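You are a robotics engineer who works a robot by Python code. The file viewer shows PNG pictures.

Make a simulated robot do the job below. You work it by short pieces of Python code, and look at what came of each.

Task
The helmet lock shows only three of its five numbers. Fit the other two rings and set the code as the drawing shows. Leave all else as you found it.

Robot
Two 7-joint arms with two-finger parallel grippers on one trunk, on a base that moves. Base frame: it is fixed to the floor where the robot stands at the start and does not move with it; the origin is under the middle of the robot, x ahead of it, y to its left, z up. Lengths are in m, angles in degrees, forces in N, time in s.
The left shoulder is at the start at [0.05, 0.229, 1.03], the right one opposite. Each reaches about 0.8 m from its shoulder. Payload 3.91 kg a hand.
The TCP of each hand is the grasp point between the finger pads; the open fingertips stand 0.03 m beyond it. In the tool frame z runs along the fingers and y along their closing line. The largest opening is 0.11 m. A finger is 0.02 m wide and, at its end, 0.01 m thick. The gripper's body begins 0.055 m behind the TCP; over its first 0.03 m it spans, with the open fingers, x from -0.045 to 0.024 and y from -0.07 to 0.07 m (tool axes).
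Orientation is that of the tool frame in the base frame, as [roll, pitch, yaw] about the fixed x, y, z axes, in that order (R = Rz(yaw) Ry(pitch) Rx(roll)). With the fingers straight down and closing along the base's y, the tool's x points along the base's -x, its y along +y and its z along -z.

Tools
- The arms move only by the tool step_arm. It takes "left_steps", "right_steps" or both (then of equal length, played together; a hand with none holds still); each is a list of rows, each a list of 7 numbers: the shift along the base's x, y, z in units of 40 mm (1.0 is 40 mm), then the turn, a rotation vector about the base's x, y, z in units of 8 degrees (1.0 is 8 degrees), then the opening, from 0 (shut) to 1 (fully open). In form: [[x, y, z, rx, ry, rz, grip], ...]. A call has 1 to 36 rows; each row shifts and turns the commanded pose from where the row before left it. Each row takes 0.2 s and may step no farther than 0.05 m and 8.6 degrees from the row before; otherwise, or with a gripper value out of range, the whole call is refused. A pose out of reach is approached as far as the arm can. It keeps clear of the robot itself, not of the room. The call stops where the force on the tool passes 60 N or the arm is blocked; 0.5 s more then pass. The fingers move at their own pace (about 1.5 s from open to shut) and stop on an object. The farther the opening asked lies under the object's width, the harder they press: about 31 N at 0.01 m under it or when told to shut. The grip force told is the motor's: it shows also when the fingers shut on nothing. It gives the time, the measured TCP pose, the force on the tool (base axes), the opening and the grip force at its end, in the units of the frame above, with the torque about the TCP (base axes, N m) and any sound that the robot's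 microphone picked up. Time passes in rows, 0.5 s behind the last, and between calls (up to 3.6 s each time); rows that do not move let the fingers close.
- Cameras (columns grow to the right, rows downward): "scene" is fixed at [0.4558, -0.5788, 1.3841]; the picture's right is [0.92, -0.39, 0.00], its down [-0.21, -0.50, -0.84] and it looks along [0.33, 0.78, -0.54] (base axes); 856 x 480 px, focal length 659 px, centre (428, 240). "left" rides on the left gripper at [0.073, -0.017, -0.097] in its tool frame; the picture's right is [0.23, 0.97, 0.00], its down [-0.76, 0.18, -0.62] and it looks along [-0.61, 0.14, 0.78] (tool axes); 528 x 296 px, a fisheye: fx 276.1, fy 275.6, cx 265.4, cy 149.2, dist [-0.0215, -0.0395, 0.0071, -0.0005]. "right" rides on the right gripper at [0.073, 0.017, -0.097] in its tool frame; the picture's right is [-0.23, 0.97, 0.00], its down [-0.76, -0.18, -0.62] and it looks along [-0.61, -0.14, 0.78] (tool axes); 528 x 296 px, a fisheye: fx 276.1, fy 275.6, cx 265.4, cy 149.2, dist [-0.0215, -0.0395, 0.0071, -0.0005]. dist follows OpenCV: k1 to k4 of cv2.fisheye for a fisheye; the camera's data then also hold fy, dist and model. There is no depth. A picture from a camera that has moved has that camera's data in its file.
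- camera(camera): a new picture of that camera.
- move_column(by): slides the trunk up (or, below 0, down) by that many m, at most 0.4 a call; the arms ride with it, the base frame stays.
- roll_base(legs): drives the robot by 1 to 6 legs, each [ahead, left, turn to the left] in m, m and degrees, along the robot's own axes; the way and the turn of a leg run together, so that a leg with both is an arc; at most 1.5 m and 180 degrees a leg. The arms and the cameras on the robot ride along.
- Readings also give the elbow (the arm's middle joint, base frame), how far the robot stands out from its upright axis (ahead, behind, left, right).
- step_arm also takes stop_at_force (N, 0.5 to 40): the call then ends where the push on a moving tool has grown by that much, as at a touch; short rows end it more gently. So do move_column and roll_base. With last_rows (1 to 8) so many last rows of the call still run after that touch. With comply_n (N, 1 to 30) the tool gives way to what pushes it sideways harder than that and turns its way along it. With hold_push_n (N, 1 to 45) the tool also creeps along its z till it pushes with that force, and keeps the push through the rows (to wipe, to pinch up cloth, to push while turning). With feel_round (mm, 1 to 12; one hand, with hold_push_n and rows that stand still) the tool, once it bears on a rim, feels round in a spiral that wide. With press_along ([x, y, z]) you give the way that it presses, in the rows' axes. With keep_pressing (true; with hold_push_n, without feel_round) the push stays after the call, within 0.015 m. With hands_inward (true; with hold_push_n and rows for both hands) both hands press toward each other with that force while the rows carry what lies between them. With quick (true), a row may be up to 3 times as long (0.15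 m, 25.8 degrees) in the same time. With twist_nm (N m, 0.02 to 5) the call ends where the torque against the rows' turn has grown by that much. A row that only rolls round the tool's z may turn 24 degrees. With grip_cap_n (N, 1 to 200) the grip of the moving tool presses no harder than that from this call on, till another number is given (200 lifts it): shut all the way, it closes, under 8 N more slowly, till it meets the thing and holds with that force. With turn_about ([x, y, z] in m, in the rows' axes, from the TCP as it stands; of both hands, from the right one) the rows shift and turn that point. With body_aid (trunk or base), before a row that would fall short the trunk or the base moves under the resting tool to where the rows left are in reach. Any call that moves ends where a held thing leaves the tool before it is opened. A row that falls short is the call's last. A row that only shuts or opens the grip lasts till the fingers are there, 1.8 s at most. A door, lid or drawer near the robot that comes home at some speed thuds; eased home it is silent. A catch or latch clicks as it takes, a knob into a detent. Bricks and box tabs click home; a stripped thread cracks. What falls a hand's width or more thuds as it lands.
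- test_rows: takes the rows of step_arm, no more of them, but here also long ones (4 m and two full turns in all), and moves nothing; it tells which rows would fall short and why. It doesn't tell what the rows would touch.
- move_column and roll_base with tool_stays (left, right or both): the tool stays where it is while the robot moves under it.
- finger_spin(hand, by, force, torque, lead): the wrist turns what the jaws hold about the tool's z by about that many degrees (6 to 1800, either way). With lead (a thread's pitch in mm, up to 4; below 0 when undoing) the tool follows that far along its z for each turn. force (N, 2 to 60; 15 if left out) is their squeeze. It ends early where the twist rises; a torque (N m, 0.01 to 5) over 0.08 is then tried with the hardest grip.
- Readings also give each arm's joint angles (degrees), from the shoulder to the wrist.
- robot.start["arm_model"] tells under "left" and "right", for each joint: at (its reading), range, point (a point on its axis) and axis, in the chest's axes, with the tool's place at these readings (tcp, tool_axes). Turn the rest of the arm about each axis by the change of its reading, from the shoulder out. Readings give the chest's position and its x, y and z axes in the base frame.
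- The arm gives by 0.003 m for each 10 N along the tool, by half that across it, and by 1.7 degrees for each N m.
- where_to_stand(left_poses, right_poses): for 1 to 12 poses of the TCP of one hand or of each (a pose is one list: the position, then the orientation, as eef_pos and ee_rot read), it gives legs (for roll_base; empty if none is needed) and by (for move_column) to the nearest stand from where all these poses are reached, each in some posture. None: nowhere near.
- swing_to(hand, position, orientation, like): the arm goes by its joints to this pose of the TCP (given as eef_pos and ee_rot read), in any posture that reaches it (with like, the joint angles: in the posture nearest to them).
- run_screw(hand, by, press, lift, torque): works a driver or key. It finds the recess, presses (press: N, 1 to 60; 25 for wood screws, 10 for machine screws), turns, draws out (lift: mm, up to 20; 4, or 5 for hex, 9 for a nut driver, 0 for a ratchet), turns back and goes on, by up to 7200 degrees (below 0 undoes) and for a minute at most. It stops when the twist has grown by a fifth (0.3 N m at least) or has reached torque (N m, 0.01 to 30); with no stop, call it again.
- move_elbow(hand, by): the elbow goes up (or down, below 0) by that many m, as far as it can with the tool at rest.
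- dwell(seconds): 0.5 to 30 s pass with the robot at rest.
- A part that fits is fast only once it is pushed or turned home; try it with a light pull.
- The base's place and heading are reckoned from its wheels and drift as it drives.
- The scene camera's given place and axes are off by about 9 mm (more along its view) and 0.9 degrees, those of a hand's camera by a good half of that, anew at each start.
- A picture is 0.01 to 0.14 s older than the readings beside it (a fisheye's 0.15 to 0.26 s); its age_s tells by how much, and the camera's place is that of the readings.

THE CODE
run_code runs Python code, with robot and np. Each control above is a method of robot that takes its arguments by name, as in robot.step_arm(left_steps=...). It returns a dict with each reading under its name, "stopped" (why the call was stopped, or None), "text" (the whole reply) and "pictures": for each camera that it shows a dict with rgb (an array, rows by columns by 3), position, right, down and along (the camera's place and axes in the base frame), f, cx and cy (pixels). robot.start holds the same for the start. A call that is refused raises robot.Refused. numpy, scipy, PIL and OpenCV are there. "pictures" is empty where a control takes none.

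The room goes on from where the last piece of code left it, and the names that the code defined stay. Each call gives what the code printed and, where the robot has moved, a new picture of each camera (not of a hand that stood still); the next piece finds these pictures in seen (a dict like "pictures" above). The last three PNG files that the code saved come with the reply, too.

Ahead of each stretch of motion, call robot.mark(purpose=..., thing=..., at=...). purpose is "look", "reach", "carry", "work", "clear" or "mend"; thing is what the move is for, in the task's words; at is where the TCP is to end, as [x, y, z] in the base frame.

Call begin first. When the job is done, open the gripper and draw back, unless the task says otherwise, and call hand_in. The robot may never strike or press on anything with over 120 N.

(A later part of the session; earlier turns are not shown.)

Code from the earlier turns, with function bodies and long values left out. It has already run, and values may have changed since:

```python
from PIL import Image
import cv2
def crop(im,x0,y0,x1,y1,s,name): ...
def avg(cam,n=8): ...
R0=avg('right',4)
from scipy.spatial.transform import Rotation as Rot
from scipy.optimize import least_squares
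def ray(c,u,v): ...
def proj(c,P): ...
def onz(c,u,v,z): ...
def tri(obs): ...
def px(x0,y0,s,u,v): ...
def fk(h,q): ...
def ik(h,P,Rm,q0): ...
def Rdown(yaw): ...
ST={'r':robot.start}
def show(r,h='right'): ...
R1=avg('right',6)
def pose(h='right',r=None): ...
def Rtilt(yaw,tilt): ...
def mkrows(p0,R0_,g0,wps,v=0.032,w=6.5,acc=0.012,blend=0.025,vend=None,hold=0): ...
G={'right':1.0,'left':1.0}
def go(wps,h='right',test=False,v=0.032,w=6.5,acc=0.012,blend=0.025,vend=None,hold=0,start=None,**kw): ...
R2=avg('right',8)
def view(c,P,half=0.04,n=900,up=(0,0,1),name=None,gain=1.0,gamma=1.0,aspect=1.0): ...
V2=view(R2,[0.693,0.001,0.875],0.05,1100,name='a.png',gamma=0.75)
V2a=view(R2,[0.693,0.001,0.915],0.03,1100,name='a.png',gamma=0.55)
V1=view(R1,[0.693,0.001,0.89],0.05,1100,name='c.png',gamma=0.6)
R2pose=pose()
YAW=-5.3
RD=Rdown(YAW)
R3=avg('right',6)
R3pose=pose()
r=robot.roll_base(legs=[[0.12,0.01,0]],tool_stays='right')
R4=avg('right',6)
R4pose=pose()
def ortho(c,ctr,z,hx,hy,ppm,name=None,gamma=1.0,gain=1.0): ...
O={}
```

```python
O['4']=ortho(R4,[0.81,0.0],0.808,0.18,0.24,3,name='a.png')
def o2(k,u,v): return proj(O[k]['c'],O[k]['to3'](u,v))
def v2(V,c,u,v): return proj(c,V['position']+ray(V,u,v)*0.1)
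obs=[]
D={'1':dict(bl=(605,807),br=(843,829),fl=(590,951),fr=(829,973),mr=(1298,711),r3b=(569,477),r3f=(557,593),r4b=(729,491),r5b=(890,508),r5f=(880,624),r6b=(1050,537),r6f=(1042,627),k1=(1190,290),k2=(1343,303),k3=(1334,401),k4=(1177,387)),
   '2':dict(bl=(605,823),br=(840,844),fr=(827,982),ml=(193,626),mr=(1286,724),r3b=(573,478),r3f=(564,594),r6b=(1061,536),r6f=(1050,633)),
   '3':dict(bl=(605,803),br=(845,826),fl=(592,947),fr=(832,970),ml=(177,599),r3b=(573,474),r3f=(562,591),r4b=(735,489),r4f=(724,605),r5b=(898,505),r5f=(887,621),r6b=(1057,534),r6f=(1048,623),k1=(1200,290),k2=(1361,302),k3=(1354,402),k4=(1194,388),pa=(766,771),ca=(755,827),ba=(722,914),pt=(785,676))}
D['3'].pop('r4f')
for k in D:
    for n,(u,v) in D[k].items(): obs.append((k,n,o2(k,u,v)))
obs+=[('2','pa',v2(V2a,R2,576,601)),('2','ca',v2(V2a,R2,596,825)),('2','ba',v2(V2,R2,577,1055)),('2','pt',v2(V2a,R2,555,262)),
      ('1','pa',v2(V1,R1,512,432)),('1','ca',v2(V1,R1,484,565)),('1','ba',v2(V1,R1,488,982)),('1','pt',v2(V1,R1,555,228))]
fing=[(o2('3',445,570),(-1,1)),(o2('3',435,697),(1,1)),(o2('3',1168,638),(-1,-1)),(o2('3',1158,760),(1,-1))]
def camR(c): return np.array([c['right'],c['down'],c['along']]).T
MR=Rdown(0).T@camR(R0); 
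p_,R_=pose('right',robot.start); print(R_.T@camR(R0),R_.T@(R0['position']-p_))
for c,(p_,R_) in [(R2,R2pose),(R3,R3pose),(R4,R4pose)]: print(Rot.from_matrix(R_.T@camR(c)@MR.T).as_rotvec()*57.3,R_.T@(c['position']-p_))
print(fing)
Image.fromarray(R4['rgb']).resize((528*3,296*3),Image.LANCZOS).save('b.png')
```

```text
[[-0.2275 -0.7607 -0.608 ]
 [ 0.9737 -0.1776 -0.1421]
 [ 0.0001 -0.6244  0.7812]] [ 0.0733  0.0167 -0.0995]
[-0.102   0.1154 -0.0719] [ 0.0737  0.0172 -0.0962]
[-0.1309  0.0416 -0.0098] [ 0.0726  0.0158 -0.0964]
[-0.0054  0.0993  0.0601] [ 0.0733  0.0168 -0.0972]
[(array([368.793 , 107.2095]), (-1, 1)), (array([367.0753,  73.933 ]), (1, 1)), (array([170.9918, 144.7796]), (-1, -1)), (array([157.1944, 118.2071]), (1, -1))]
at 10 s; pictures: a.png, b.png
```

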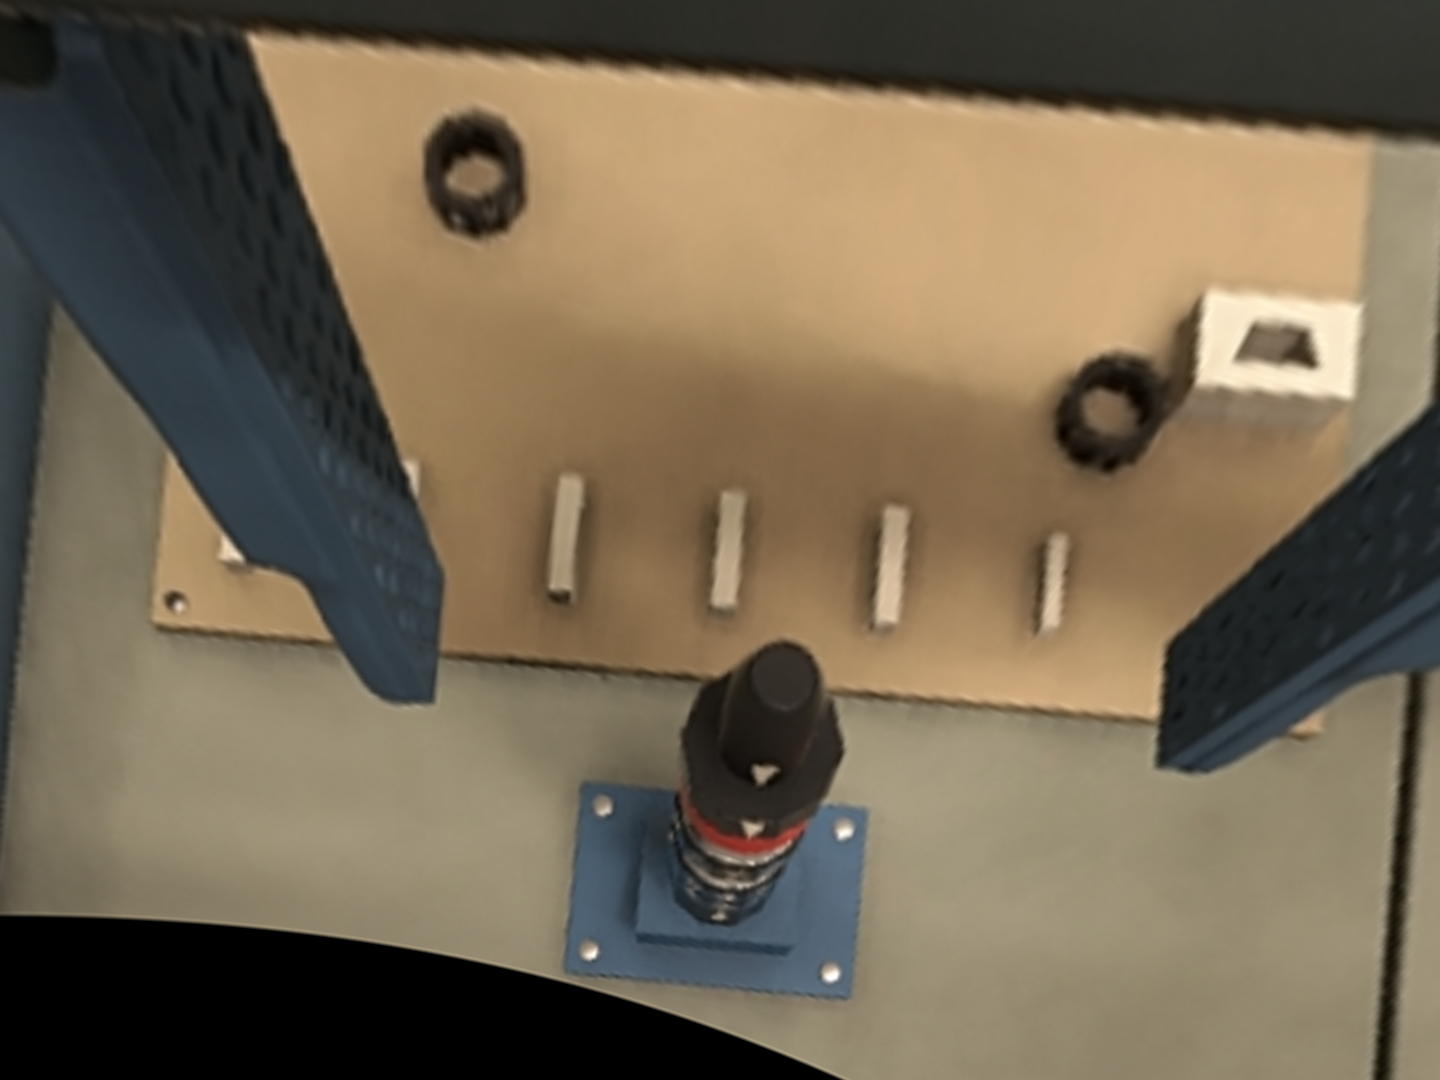

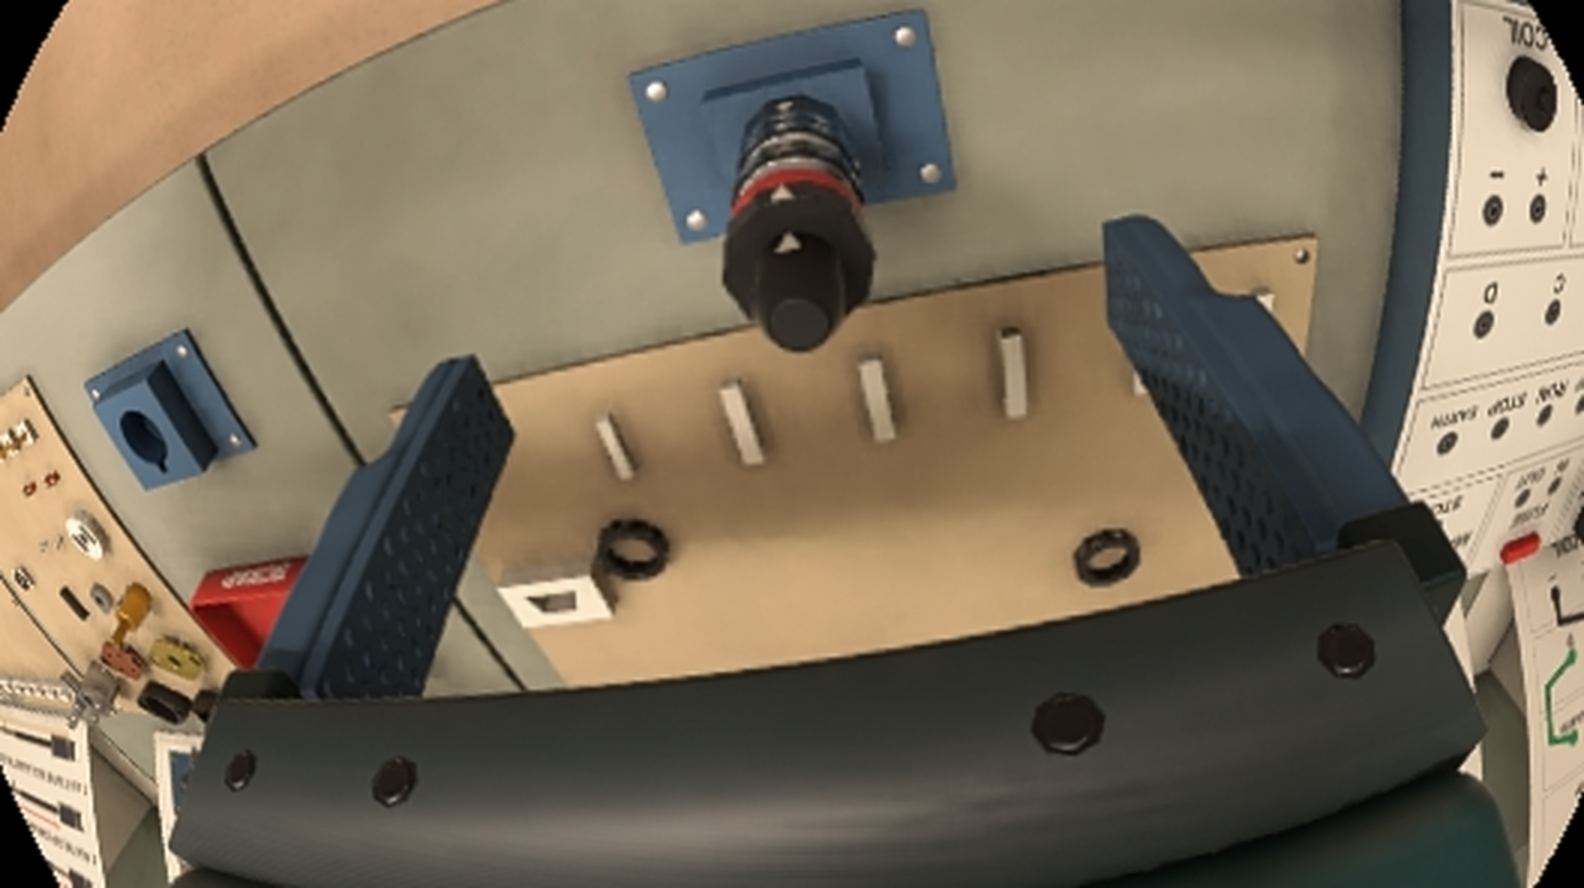

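```python
# nominal mount
al=np.array([-0.608,-0.1421,0.7812]);rt=np.array([-0.2275,0.9737,0.0]);al/=np.linalg.norm(al);rt-=al*(rt@al);rt/=np.linalg.norm(rt)
MR=np.array([rt,np.cross(al,rt),al]).T; MP=np.array([0.073,0.017,-0.097])
def toolpose(c):
    U,_,Vt=np.linalg.svd(camR(c)@MR.T);R=U@Vt
    return c['position']-R@MP,R
def calcam(c,m,pR=None):
    p,R=pR or toolpose(c)
    Rc=R@Rot.from_rotvec(m[3:6]).as_matrix()@MR
    d=dict(c);d.update(position=p+R@(MP+m[:3]),right=Rc[:,0],down=Rc[:,1],along=Rc[:,2]);return d
CAMS={'1':R1,'2':R2,'3':R3}
names=sorted({n for _,n,_ in obs})
X0={n:tri([(CAMS[k],*uv) for k,nn,uv in obs if nn==n])[0] for n in names}
def res(x,usef=True):
    m=x[:6];hw=x[6];P=x[7:].reshape(-1,3);cs={k:calcam(c,m) for k,c in CAMS.items()}
    out=[(proj(cs[k],P[names.index(n)])-uv)/0.3 for k,n,uv in obs]
    c0=calcam(R3,m,(np.zeros(3),np.eye(3)))
    out+=[(proj(c0,[sx*hw,sy*0.055,0.03])-uv)/(0.7 if usef else 1000) for uv,(sx,sy) in fing]
    return np.r_[np.concatenate(out),m[:3]/0.003,m[3:]/0.006,(hw-0.01)/0.001]
for usef in (False,True):
    s=least_squares(res,np.r_[np.zeros(6),0.01,np.concatenate([X0[n] for n in names])],args=(usef,),x_scale=0.001)
    print('mount mm',s.x[:3]*1000,'deg',np.degrees(s.x[3:6]),'hw',s.x[6],'rms',np.sqrt(np.mean(s.fun**2)))
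    print('finger res px',s.fun[2*len(obs):2*len(obs)+8]*(0.7 if usef else 1000))
    print('sd',np.sqrt(np.diag(np.linalg.inv(s.jac.T@s.jac)))[:6]*1000)
MT=s.x[:6];PT=dict(zip(names,s.x[7:].reshape(-1,3)))
for n in names: print(n,PT[n],[ (k,(s.fun[2*i:2*i+2]*.3).round(1)) for i,(k,nn,uv) in enumerate(obs) if nn==n])
for c in (R0,R1,R2,R3,R4): p,R=toolpose(c);print(p,Rot.from_matrix(R).as_euler('xyz',degrees=True))
```

```text
mount mm [-2.9718 -2.2611  6.2807] deg [-0.1056 -0.3563  0.5365] hw 0.009999996574024334 rms 0.6476623381775227
finger res px [ 5.2288 -1.1778  5.5707 -1.7044  8.7217  0.0701  8.0508 -1.6351]
sd [0.699  2.7783 0.8154 1.3104 2.5122 1.4017]
mount mm [-3.3889  1.5308  8.5114] deg [-0.0631 -0.7472  0.4051] hw 0.009574293637360284 rms 0.7402955199930695
finger res px [-0.5825 -0.8378 -0.4383 -0.4022  0.9557  0.7042  0.4591  0.3167]
sd [0.2407 0.259  0.4357 1.2077 1.3642 1.0949]
ba [0.6843 0.0031 0.8301] [('3', array([ 0.3, -0.1])), ('2', array([0. , 0.1])), ('1', array([-0.4, -0.1]))]
bl [0.7282 0.0388 0.8035] [('1', array([ 0.3, -0.1])), ('2', array([-0.3,  0. ])), ('3', array([0.2, 0. ]))]
br [ 0.72   -0.0405  0.8036] [('1', array([ 0.1, -0.1])), ('2', array([-0.,  0.])), ('3', array([0. , 0.1]))]
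ca [0.6844 0.0028 0.9003] [('3', array([0.3, 0. ])), ('2', array([-0. ,  0.1])), ('1', array([-0.4, -0.2]))]
fl [0.6805 0.0433 0.8032] [('1', array([-0.1,  0.1])), ('3', array([ 0.1, -0.1]))]
fr [ 0.6724 -0.0355  0.804 ] [('1', array([0.3, 0.2])), ('2', array([-0.3, -0.1])), ('3', array([0.2, 0. ]))]
k1 [ 0.8897 -0.1546  0.8122] [('1', array([ 0. , -0.4])), ('3', array([0. , 0.3]))]
k2 [ 0.8808 -0.2023  0.8164] [('1', array([ 0. , -0.2])), ('3', array([0. , 0.1]))]
k3 [ 0.8477 -0.1984  0.8175] [('1', array([ 0. , -0.2])), ('3', array([-0. ,  0.1]))]
k4 [ 0.8529 -0.1485  0.8172] [('1', array([ 0. , -0.2])), ('3', array([-0. ,  0.2]))]
ml [0.7962 0.1789 0.8048] [('2', array([ 0.1, -0. ])), ('3', array([-0.1,  0. ]))]
mr [ 0.7597 -0.192   0.8032] [('1', array([0.3, 0.4])), ('2', array([-0.4, -0.2]))]
pa [0.6915 0.002  0.9105] [('3', array([ 0.4, -0.2])), ('2', array([-0.1,  0.1])), ('1', array([-0.5,  0.1]))]
pt [0.7    0.0011 0.9278] [('3', array([-0. , -0.3])), ('2', array([-0.1, -0.1])), ('1', array([0.1, 0.7]))]
r3b [0.8319 0.048  0.8109] [('1', array([ 0.2, -0.1])), ('2', array([-0.3,  0. ])), ('3', array([0.2, 0. ]))]
r3f [0.7939 0.0515 0.8108] [('1', array([-0.1, -0. ])), ('2', array([ 0.2, -0. ])), ('3', array([-0.1,  0. ]))]
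r4b [ 0.8266 -0.0044  0.811 ] [('1', array([ 0. , -0.1])), ('3', array([-0. ,  0.1]))]
r5b [ 0.8211 -0.0568  0.8107] [('1', array([ 0., -0.])), ('3', array([-0.,  0.]))]
r5f [ 0.7845 -0.0534  0.809 ] [('1', array([-0.,  0.])), ('3', array([ 0., -0.]))]
r6b [ 0.8117 -0.1086  0.8103] [('1', array([0.2, 0. ])), ('2', array([ 0.1, -0.1])), ('3', array([-0.3,  0.1]))]
r6f [ 0.7836 -0.1065  0.8083] [('1', array([-0.,  0.])), ('2', array([ 0.5, -0.1])), ('3', array([-0.6, -0.1]))]
[ 0.3723 -0.1862  1.0395] [-179.9956    0.0001 -179.9963]
[ 0.5921 -0.0656  1.038 ] [-179.9712   -0.1875 -179.869 ]
[0.6785 0.0023 0.9001] [179.9655  39.7848 175.0985]
[0.6934 0.0009 0.9726] [179.6735   0.0586 175.0137]
[0.6912 0.0018 0.973 ] [179.7988   0.1006 174.944 ]
at 10 s; pictures: none, as the robot has not moved
```

```python
def cal(c): return calcam(c,MT)
C2=cal(R2)
AX=(PT['bl']+PT['br']+PT['fl']+PT['fr'])/4;print(AX,np.degrees(np.arctan2(*(PT['bl']+PT['br']-PT['fl']-PT['fr'])[1::-1])),np.degrees(np.arctan2(*(PT['ml']-PT['mr'])[1::-1]))-90)
YAW=-5.6
ex=np.array([np.cos(np.radians(YAW)),np.sin(np.radians(YAW)),0]);ey=np.array([-ex[1],ex[0],0]);ez=np.array([0,0,1.])
def front(c,ax,r,z0,z1,hw=0.025,ppm=14,name=None,gamma=0.65,e=None):
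    e=ex if e is None else e; f=np.array([-e[1],e[0],0])
    Z=z1-(np.arange(int((z1-z0)*1000*ppm))+.5)/ppm/1000;Y=hw-(np.arange(int(2*hw*1000*ppm))+.5)/ppm/1000
    YY,ZZ=np.meshgrid(Y,Z);Q=np.array([ax[0],ax[1],0])-r*e+YY[...,None]*f+ZZ[...,None]*ez
    uv=proj(c,Q).astype(np.float32);im=cv2.remap(c['rgb'],uv[...,0],uv[...,1],cv2.INTER_CUBIC)
    im=np.ascontiguousarray((255*(im/255.)**gamma).astype(np.uint8))
    for z in np.arange(np.ceil(z0*1000),z1*1000):
        v=int((z1*1000-z)*ppm);cv2.line(im,(0,v),(40 if z%5==0 else 15,v),(0,255,0),1)
        if z%5==0: cv2.putText(im,str(int(z)),(42,v+5),0,0.5,(0,0,255),1)
    for y in range(-int(hw*1000),int(hw*1000)+1):
        u=int((hw*1000-y)*ppm);cv2.line(im,(u,0),(u,30 if y%5==0 else 12),(0,255,0),1)
    if name: Image.fromarray(im).save(name)
    return im
a=front(C2,AX,0.0158,0.82,0.915);b=front(C2,AX,0.0,0.84,0.935)
n=min(len(a),len(b));Image.fromarray(np.hstack([a[:n],b[:n]])).save('a.png')
```

```text
[0.7003 0.0015 0.8036] -5.751568526070222 -5.623228463560565
at 10 s; pictures: a.png
```

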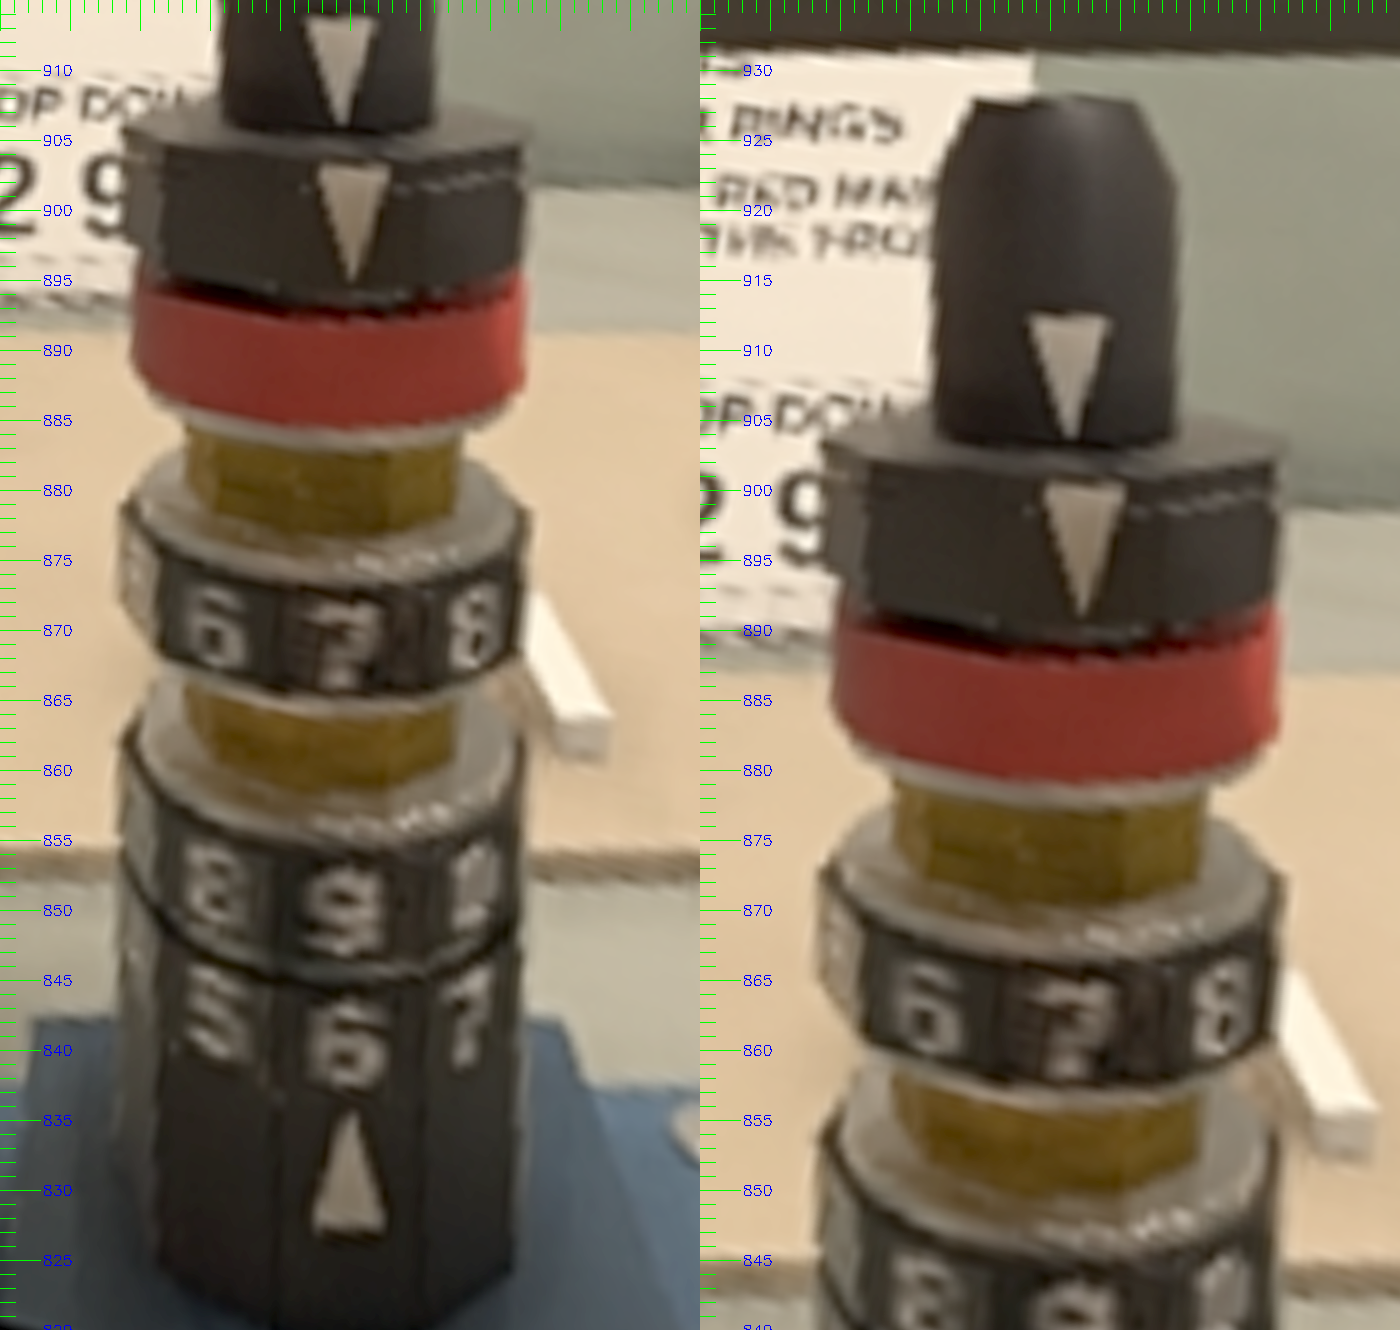

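```python
LOG=[]
CMD={'p':np.array([0.6915,0.0019,0.973]),'R':Rot.from_euler('xyz',[179.8,0.15,175.0],degrees=True).as_matrix()}
def rv(Ra,Rb): return np.degrees(Rot.from_matrix(Ra@Rb.T).as_rotvec())
def mv(wps,grip=None,v=0.032,w=6.5,acc=0.012,blend=0.02,vend=None,hold=0,pre=0,test=False,**kw):
    g0=G['right'] if grip is None else grip
    rows=[[0,0,0,0,0,0,g0]]*pre+mkrows(CMD['p'],CMD['R'],g0,wps,v,w,acc,blend,vend,hold)
    if test:
        print(len(rows),robot.test_rows(right_steps=rows)['text']);return
    return run(rows,**kw)
def run(rows,**kw):
    r=robot.step_arm(right_steps=rows,**kw);G['right']=rows[-1][6];show(r)
    for w_ in rows:
        CMD['p']=CMD['p']+0.04*np.array(w_[:3]);CMD['R']=Rot.from_rotvec(np.radians(8*np.array(w_[3:6]))).as_matrix()@CMD['R']
    p,R=pose();pc,Rc=toolpose(r['pictures']['right']) if 'right' in r['pictures'] else (p,R)
    print('   cmd',CMD['p'],'read-cmd mm',((p-CMD['p'])*1000).round(1),rv(R,CMD['R']).round(2),'cam-cmd',((pc-CMD['p'])*1000).round(1),rv(Rc,CMD['R']).round(2))
    LOG.append((CMD['p'].copy(),CMD['R'].copy(),p,R,pc,Rc,r['stopped']))
    return r
def op(mm): return mm/110.
AXP=np.array([0.6994,0.002,0]);RD=Rdown(YAW)
def A(z,dx=0,dy=0): return AXP+dx*ex+dy*ey+z*ez
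robot.mark(purpose='reach',thing='locking pin',at=list(A(0.9385)))
r=mv([(A(0.962),RD,None),(A(0.9385),None,None)],grip=op(30),v=0.008,acc=0.006)
R5=avg('right',6)
V=view(cal(R5),A(0.90),0.04,1000,name='a.png',gamma=0.65)
```

```text
t 11.9 stop: None | pos [0.6985, 0.0023, 0.9386] rot [180.0, 0.0, 174.3] F [-0.7, 0.7, -0.6] M [0.01, -0.04, 0.0] open 0.0298 gf 0.2
    right joints allow a turn about the tool's z of: [270.0, -80.0]
   cmd [0.6994 0.002  0.9385] read-cmd mm [-0.9  0.3  0.1] [ 0.   0.  -0.1] cam-cmd [-0.9  0.3  0.1] [ 0.   0.  -0.1]
at 12 s; pictures: scene, right, a.png
```

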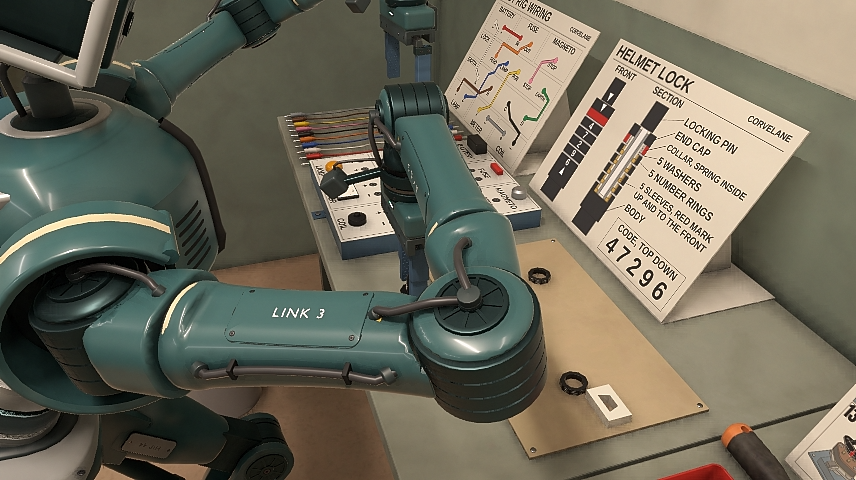

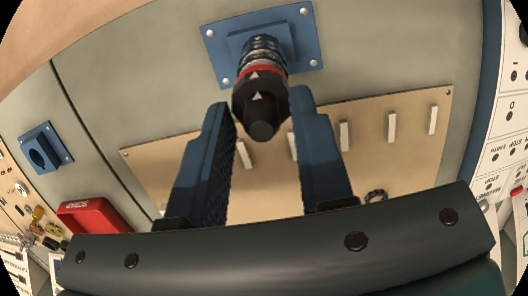

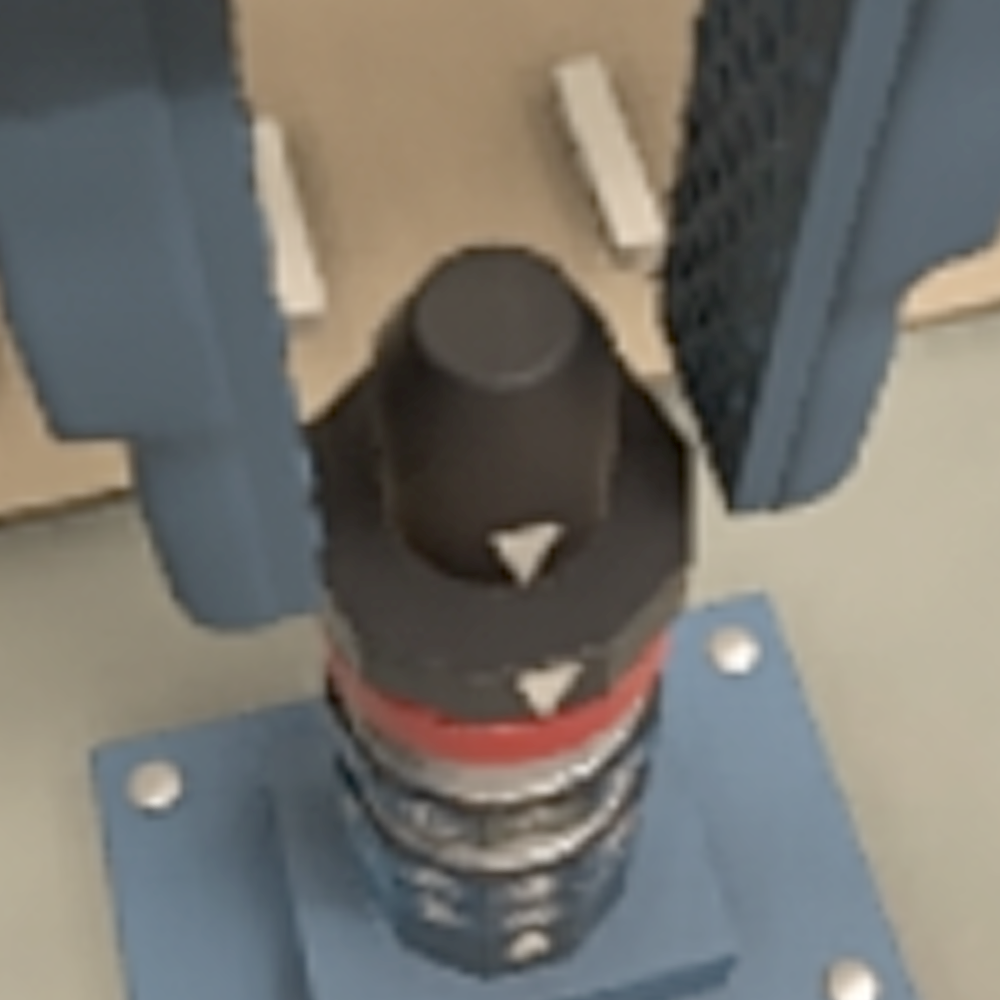

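```python
def circ(c,r,n=40,a0=0): 
    t=np.radians(a0)+np.linspace(0,2*np.pi,n+1);return np.asarray(c)+r*np.c_[np.cos(t),np.sin(t),0*t]
def deca(c,af,yaw):  # af across flats; a face normal at yaw
    return circ(c,af/2/np.cos(np.radians(18)),10,yaw+18)
def draw(V,polys,name=None,col=(0,255,0)):
    im=np.ascontiguousarray(V['rgb'].copy())
    for P in polys:
        uv=proj(V,P) if 'to2' not in V else V['to2'](P)
        cv2.polylines(im,[(uv*16).round().astype(np.int32)],False,col,1,cv2.LINE_AA,4)
    if name: Image.fromarray(im).save(name)
    return im
def fingers(p,R,o):
    return [np.array([[.01,s*o/2,-.01],[.01,s*o/2,.03],[-.01,s*o/2,.03],[-.01,s*o/2,-.01]])@R.T+p for s in (1,-1)]
def screws(c,off=np.zeros(3)):
    out={}
    for n in ('bl','br','fl','fr'):
        P=PT[n]+off;P=np.array([P[0],P[1],0.8036])
        uv=proj(c,P)
        if not(6<uv[0]<522 and 5<uv[1]<290): continue
        for it in range(3):
            o=ortho(c,P,0.8036,0.0048,0.0048,8);im=o['rgb'].astype(float)
            wv=im[...,0]/(im[...,2]+5);yy,xx=np.mgrid[:wv.shape[0],:wv.shape[1]]
            rr=np.hypot(xx-xx.mean(),yy-yy.mean());bg=np.median(wv[(rr>32)&(rr<38)])
            wv=np.clip((wv-bg-0.12)/0.25,0,1)*(rr<36)
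            if wv.sum()<200 or bg>0.85: P=None;break
            P=o['to3']((wv*xx).sum()/wv.sum(),(wv*yy).sum()/wv.sum())
        if P is not None: out[n]=P
    return out
for c in (R1,R3,R4,R5):
    sc=screws(cal(c));print(toolpose(c)[0],{k:(v[:2]*1000).round(1).tolist() for k,v in sc.items()},np.mean(list(sc.values()),0)*1000)
p,R=toolpose(R5);print(p-CMD['p'],rv(R,CMD['R']),ST['r']['pictures'].keys())
draw(V,[circ(A(0.928),0.0058),deca(A(0.9038),0.0317,YAW),circ(A(0.8845),0.016),deca(A(0.8205),0.0317,YAW)]+fingers(p,R,0.0298),'a.png');
```

```text
[ 0.5921 -0.0656  1.038 ] {'bl': [728.2, 38.6], 'fl': [680.4, 43.7], 'fr': [672.5, -35.7]} [693.6768  15.5558 803.6   ]
[0.6934 0.0009 0.9726] {'bl': [728.1, 38.7], 'br': [720.3, -40.2], 'fl': [680.6, 43.6], 'fr': [672.9, -35.5]} [700.4654   1.6757 803.6   ]
[0.6912 0.0018 0.973 ] {'bl': [727.3, 39.4], 'br': [719.3, -39.9], 'fl': [679.6, 44.2], 'fr': [672.1, -35.0]} [699.5709   2.188  803.6   ]
[0.6991 0.0022 0.9379] {'bl': [726.9, 39.5], 'br': [718.6, -38.4], 'fl': [679.8, 44.5], 'fr': [672.0, -33.6]} [699.3024   2.9848 803.6   ]
[-0.0003  0.0002 -0.0006] [ 0.245  -0.0763 -0.1213] dict_keys([])
at 12 s; pictures: a.png
```

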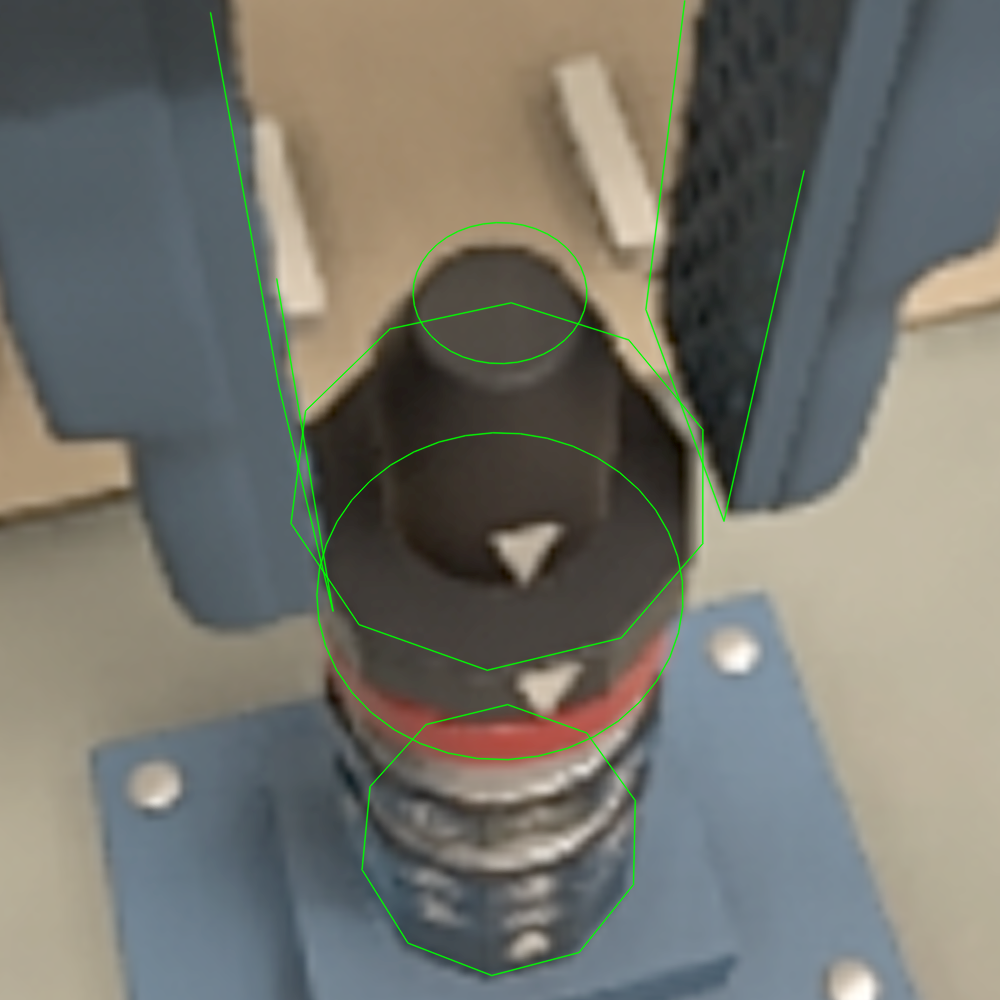

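```python
def still(g,n): return [[0,0,0,0,0,0,g]]*n
r=run(still(0.0,5),grip_cap_n=20)
R6=avg('right',6)
V6=view(cal(R6),A(0.90),0.04,1000,name='a.png',gamma=0.65)
print(toolpose(R6)[0])
```

```text
t 13.6 stop: None | pos [0.6985, 0.0022, 0.9384] rot [180.0, 0.0, 174.3] F [0.0, -0.7, 0.6] M [-0.01, -0.02, -0.01] open 0.0166 gf 17.8
    right joints allow a turn about the tool's z of: [270.0, -80.0]
   cmd [0.6994 0.002  0.9385] read-cmd mm [-0.9  0.2 -0.1] [ 0.   0.  -0.1] cam-cmd [-0.9  0.2 -0.1] [ 0.   0.  -0.1]
[0.6991 0.0021 0.9377]
at 14 s; pictures: scene, right, a.png
```

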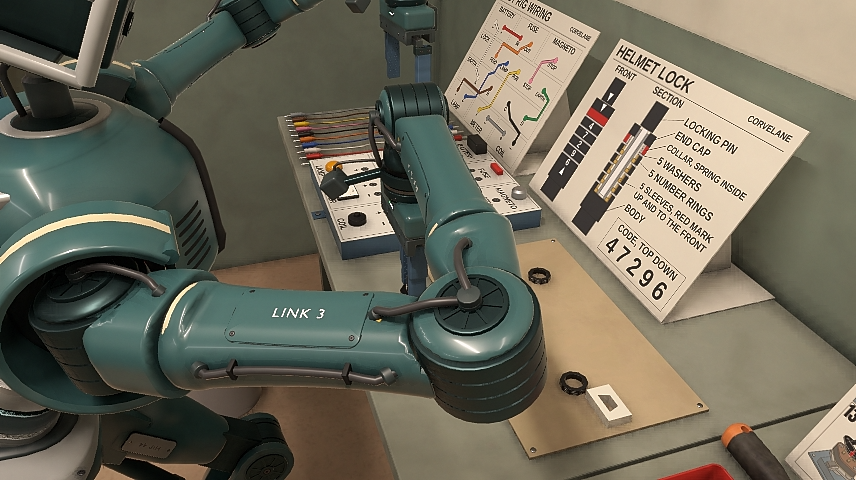

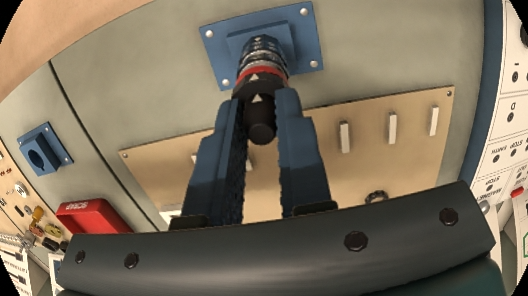

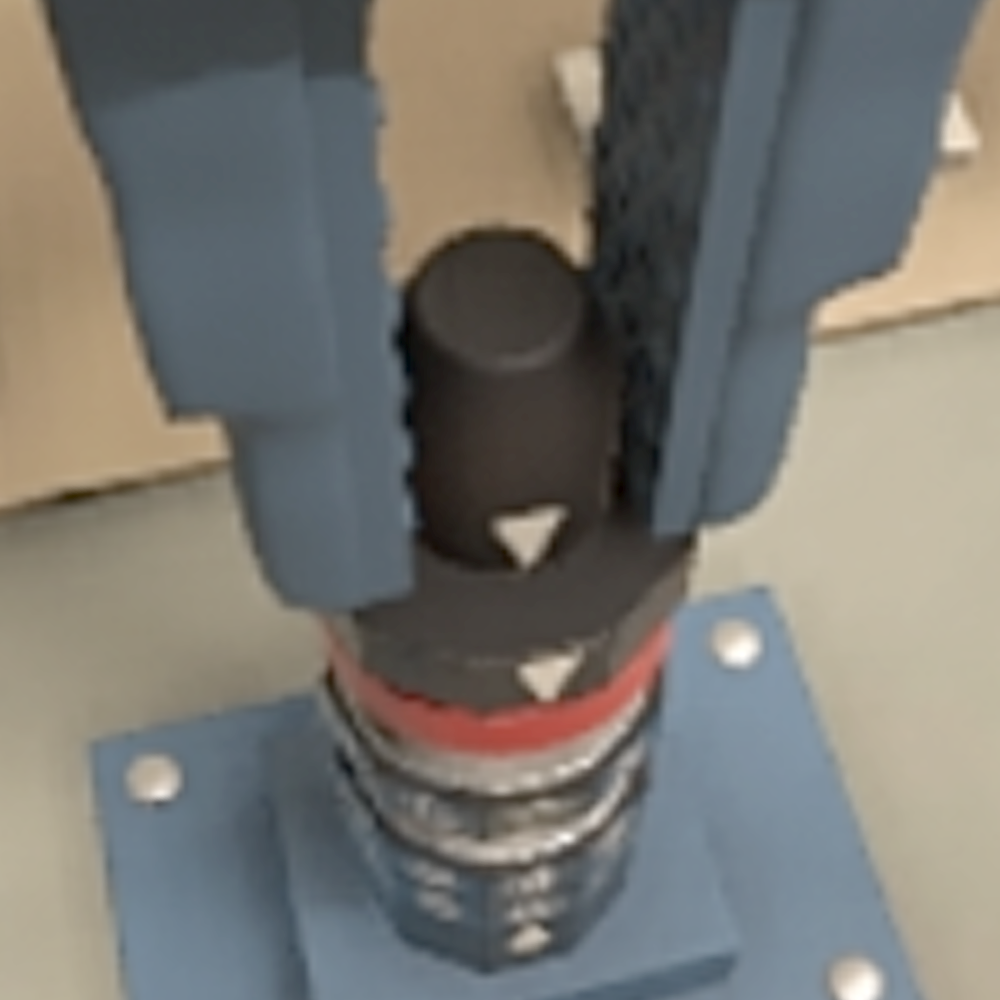

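```python
robot.mark(purpose='work',thing='locking pin',at=list(A(1.0205)))
r=mv([(A(1.0205),None,None)],v=0.005,acc=0.003,hold=2,stop_at_force=10)
R7=avg('right',6)
V7=view(cal(R7),A(0.94),0.05,1100,name='a.png',gamma=0.65)
```

```text
t 17.8 stop: None | pos [0.699, 0.0016, 1.0212] rot [180.0, 0.0, 174.3] F [-0.1, 0.0, -0.8] M [-0.01, 0.02, 0.01] open 0.0166 gf 17.6
    right joints allow a turn about the tool's z of: [300.0, -80.0]
   cmd [0.6994 0.002  1.0205] read-cmd mm [-0.4 -0.4  0.7] [ 0.   0.  -0.1] cam-cmd [-0.4 -0.4  0.7] [ 0.   0.  -0.1]
at 18 s; pictures: scene, right, a.png
```

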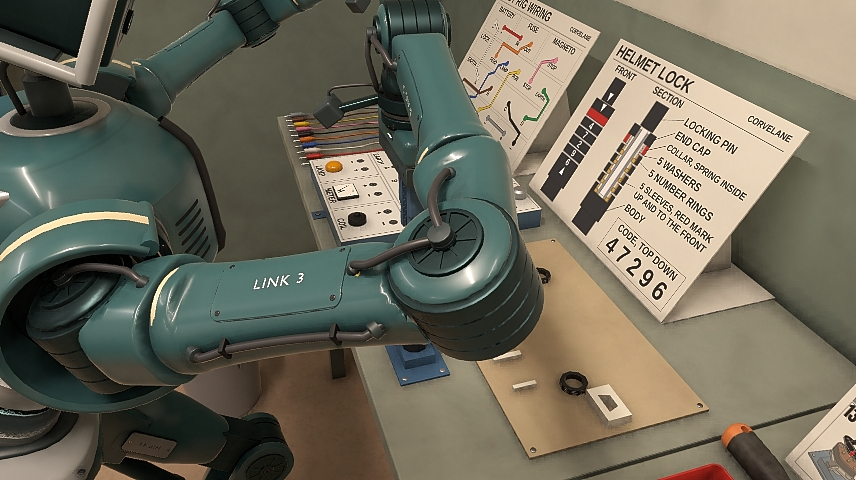

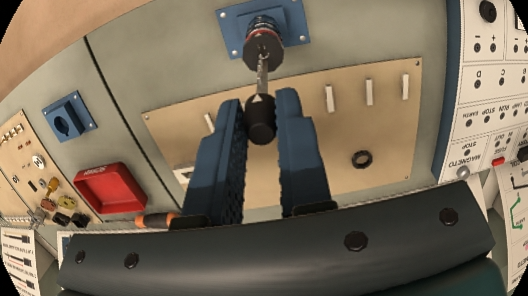

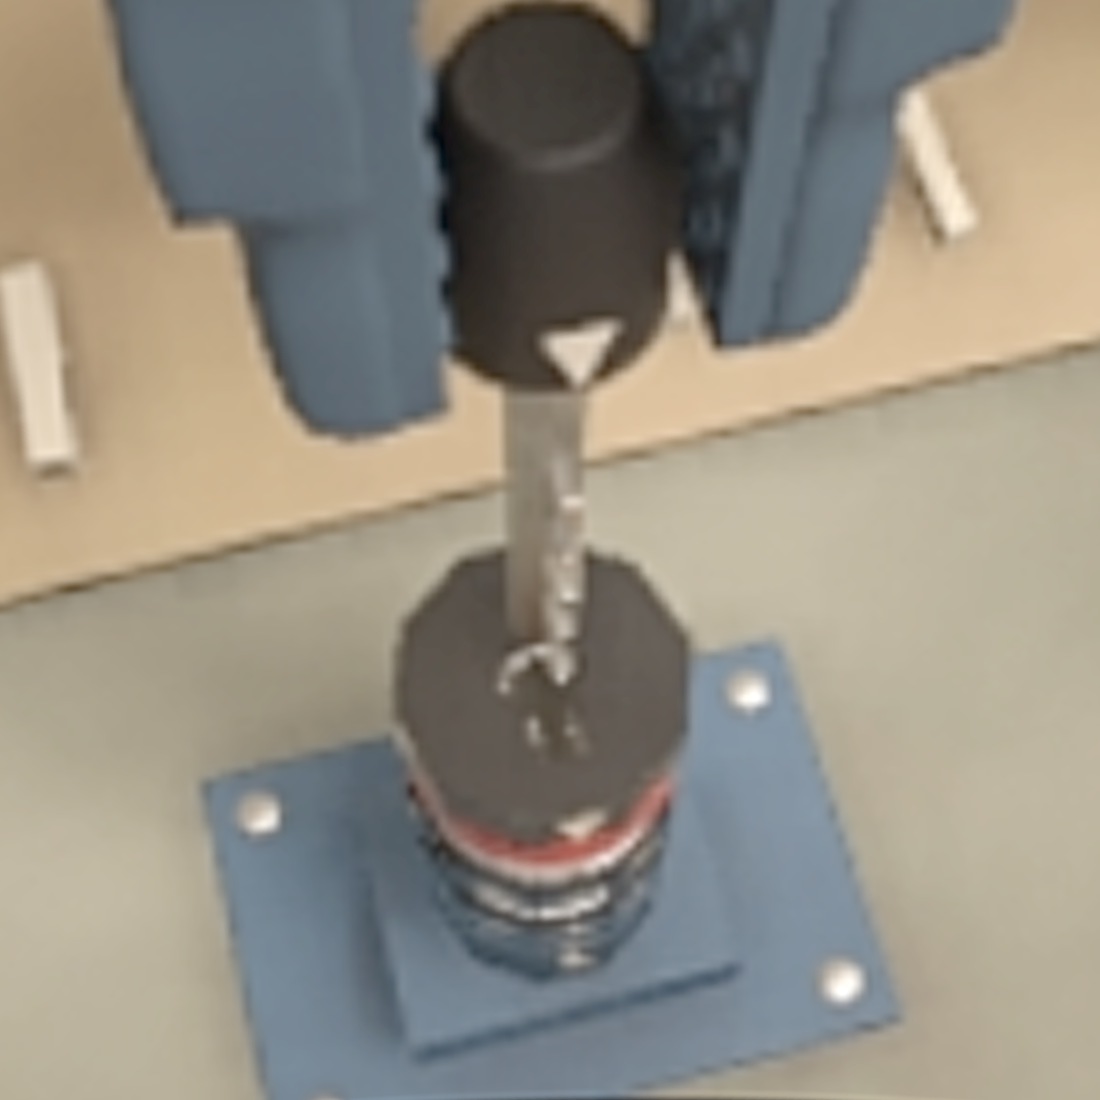

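```python
R7=avg('right',8)
hd=np.radians(-75);zl=np.array([np.cos(hd),np.sin(hd),0]);RL=np.array([ez,np.cross(zl,ez),zl]).T
HP=np.array([0.755,0.245,1.03]);RH=Rdown(15)
LG=HP-0.019*zl+np.array([0,0,-0.0665])
pl,Rl_=pose('left');print(pl,ST['r']['left_joint angles'],ST['r']['left_elbow'],ST['r']['chest position'])
CL={'p':pl.copy(),'R':Rl_.copy()}
lrows=mkrows(CL['p'],CL['R'],op(36),[(LG-0.045*zl,RL,None)],v=0.032,w=7.5)
rrows=mkrows(CMD['p'],CMD['R'],0.0,[(HP,RH,None)],v=0.017,acc=0.007)
print(len(lrows),len(rrows))
n=max(len(lrows),len(rrows))+1
lrows+=still(op(36),n-len(lrows));rrows+=still(0.0,n-len(rrows))
print(robot.test_rows(left_steps=lrows,right_steps=rrows)['text'])
ch=np.array(ST['r']['chest position']);q=np.array(ST['r']['left_joint angles']);p=pl.copy();R=Rl_.copy()
for i,w_ in enumerate(lrows):
    p=p+0.04*np.array(w_[:3]);R=Rot.from_rotvec(np.radians(8*np.array(w_[3:6]))).as_matrix()@R
    q,e=ik('left',p-ch,R,q)
    if i%4==0 or i==n-1: print(q.round(0),round(e,2),fk('left',q)[2][3]+ch)
V7=view(cal(R7),A(0.915),0.022,1100,name='a.png',gamma=0.6)
```

```text
[0.8329 0.3568 1.0508] [106.7, 38.2, -77.1, 80.2, 99.9, -114.7, 45.7] [0.6291, 0.5335, 1.1119] [0.3384, 0.1309, 1.034]
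20 17
every row is in reach
[ 127.   38. -109.   81.  119.  -99.   42.] 0.0 [0.5973 0.5354 1.1825]
[ 117.   45. -100.   80.  129.  -99.   58.] 0.0 [0.5989 0.5638 1.1371]
[ 93.  54. -74.  87. 133. -94.  80.] 0.0 [0.5857 0.5993 1.051 ]
[ 53.  54. -30.  99. 128. -86. 103.] 0.0 [0.5506 0.6043 0.9317]
[ 21.  44.  -1. 114. 121. -72. 123.] 0.0 [0.4854 0.576  0.8331]
[  9.  42.   4. 121. 119. -61. 129.] 0.0 [0.4429 0.5674 0.8094]
at 18 s; pictures: scene, a.png
```

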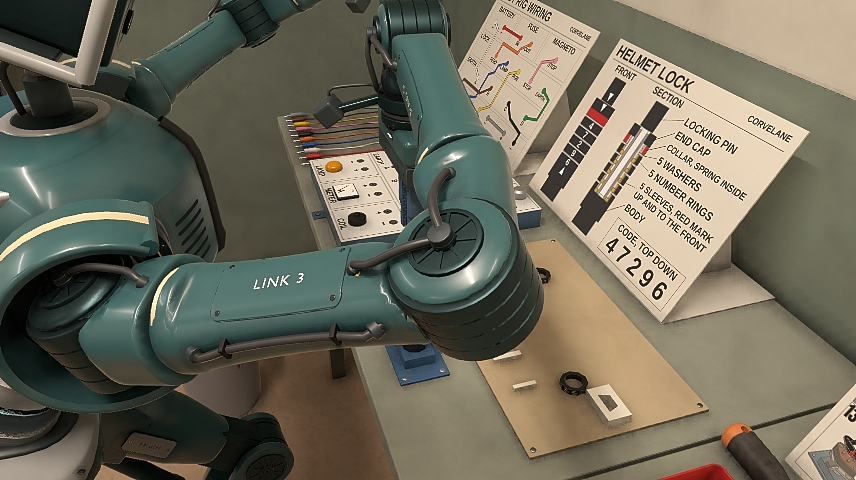

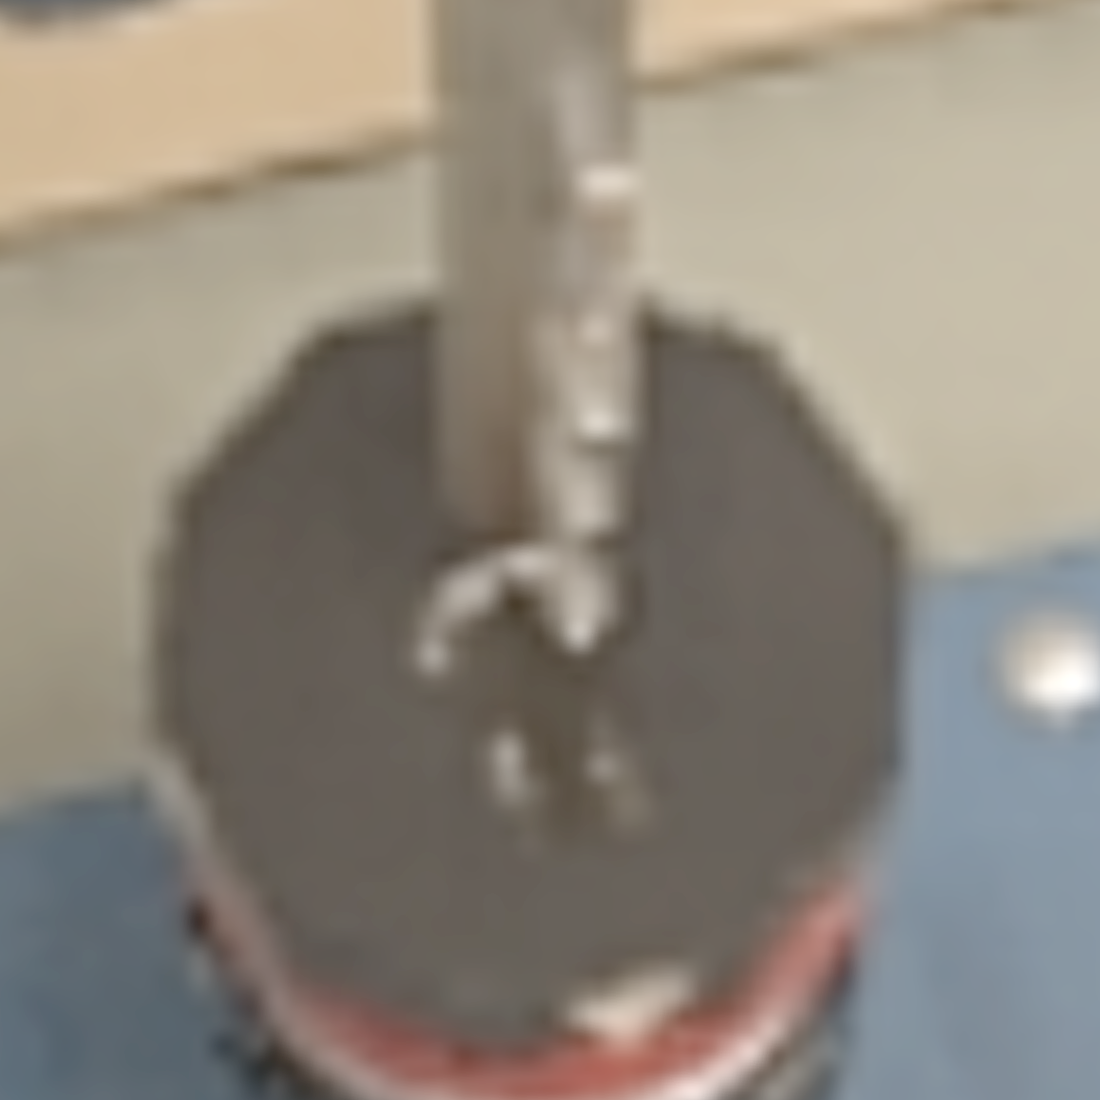

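```python
def acc_cmd(C,rows):
    for w_ in rows:
        C['p']=C['p']+0.04*np.array(w_[:3]);C['R']=Rot.from_rotvec(np.radians(8*np.array(w_[3:6]))).as_matrix()@C['R']
robot.mark(purpose='carry',thing='locking pin',at=list(HP))
r=robot.step_arm(left_steps=lrows,right_steps=rrows);show(r);show(r,'left');print(r['left_elbow'],r['left_joint angles'])
acc_cmd(CMD,rrows);acc_cmd(CL,lrows);G['left']=op(36);print(CMD['p'],CL['p'])
```

```text
t 22.4 stop: None | pos [0.7536, 0.2445, 1.0301] rot [-179.9, 0.2, -165.3] F [-0.8, 0.3, -0.7] M [0.01, -0.02, -0.01] open 0.0166 gf 18.0
    left joints allow a turn about the tool's z of: [310.0, -80.0]
    right joints allow a turn about the tool's z of: [320.0, -50.0]
t 22.4 stop: None | pos [0.7393, 0.307, 0.9634] rot [-137.4, -90.0, -117.4] F [0.5, 0.6, -0.2] M [-0.02, -0.01, 0.04] open 0.0365 gf 0.1
    left joints allow a turn about the tool's z of: [310.0, -80.0]
    right joints allow a turn about the tool's z of: [320.0, -50.0]
[0.4415, 0.6591, 0.9627] [27.4, 76.0, -34.4, 120.5, 164.8, -37.5, 91.7]
[0.755 0.245 1.03 ] [0.7384 0.3068 0.9635]
at 22 s; pictures: scene, right, left
```

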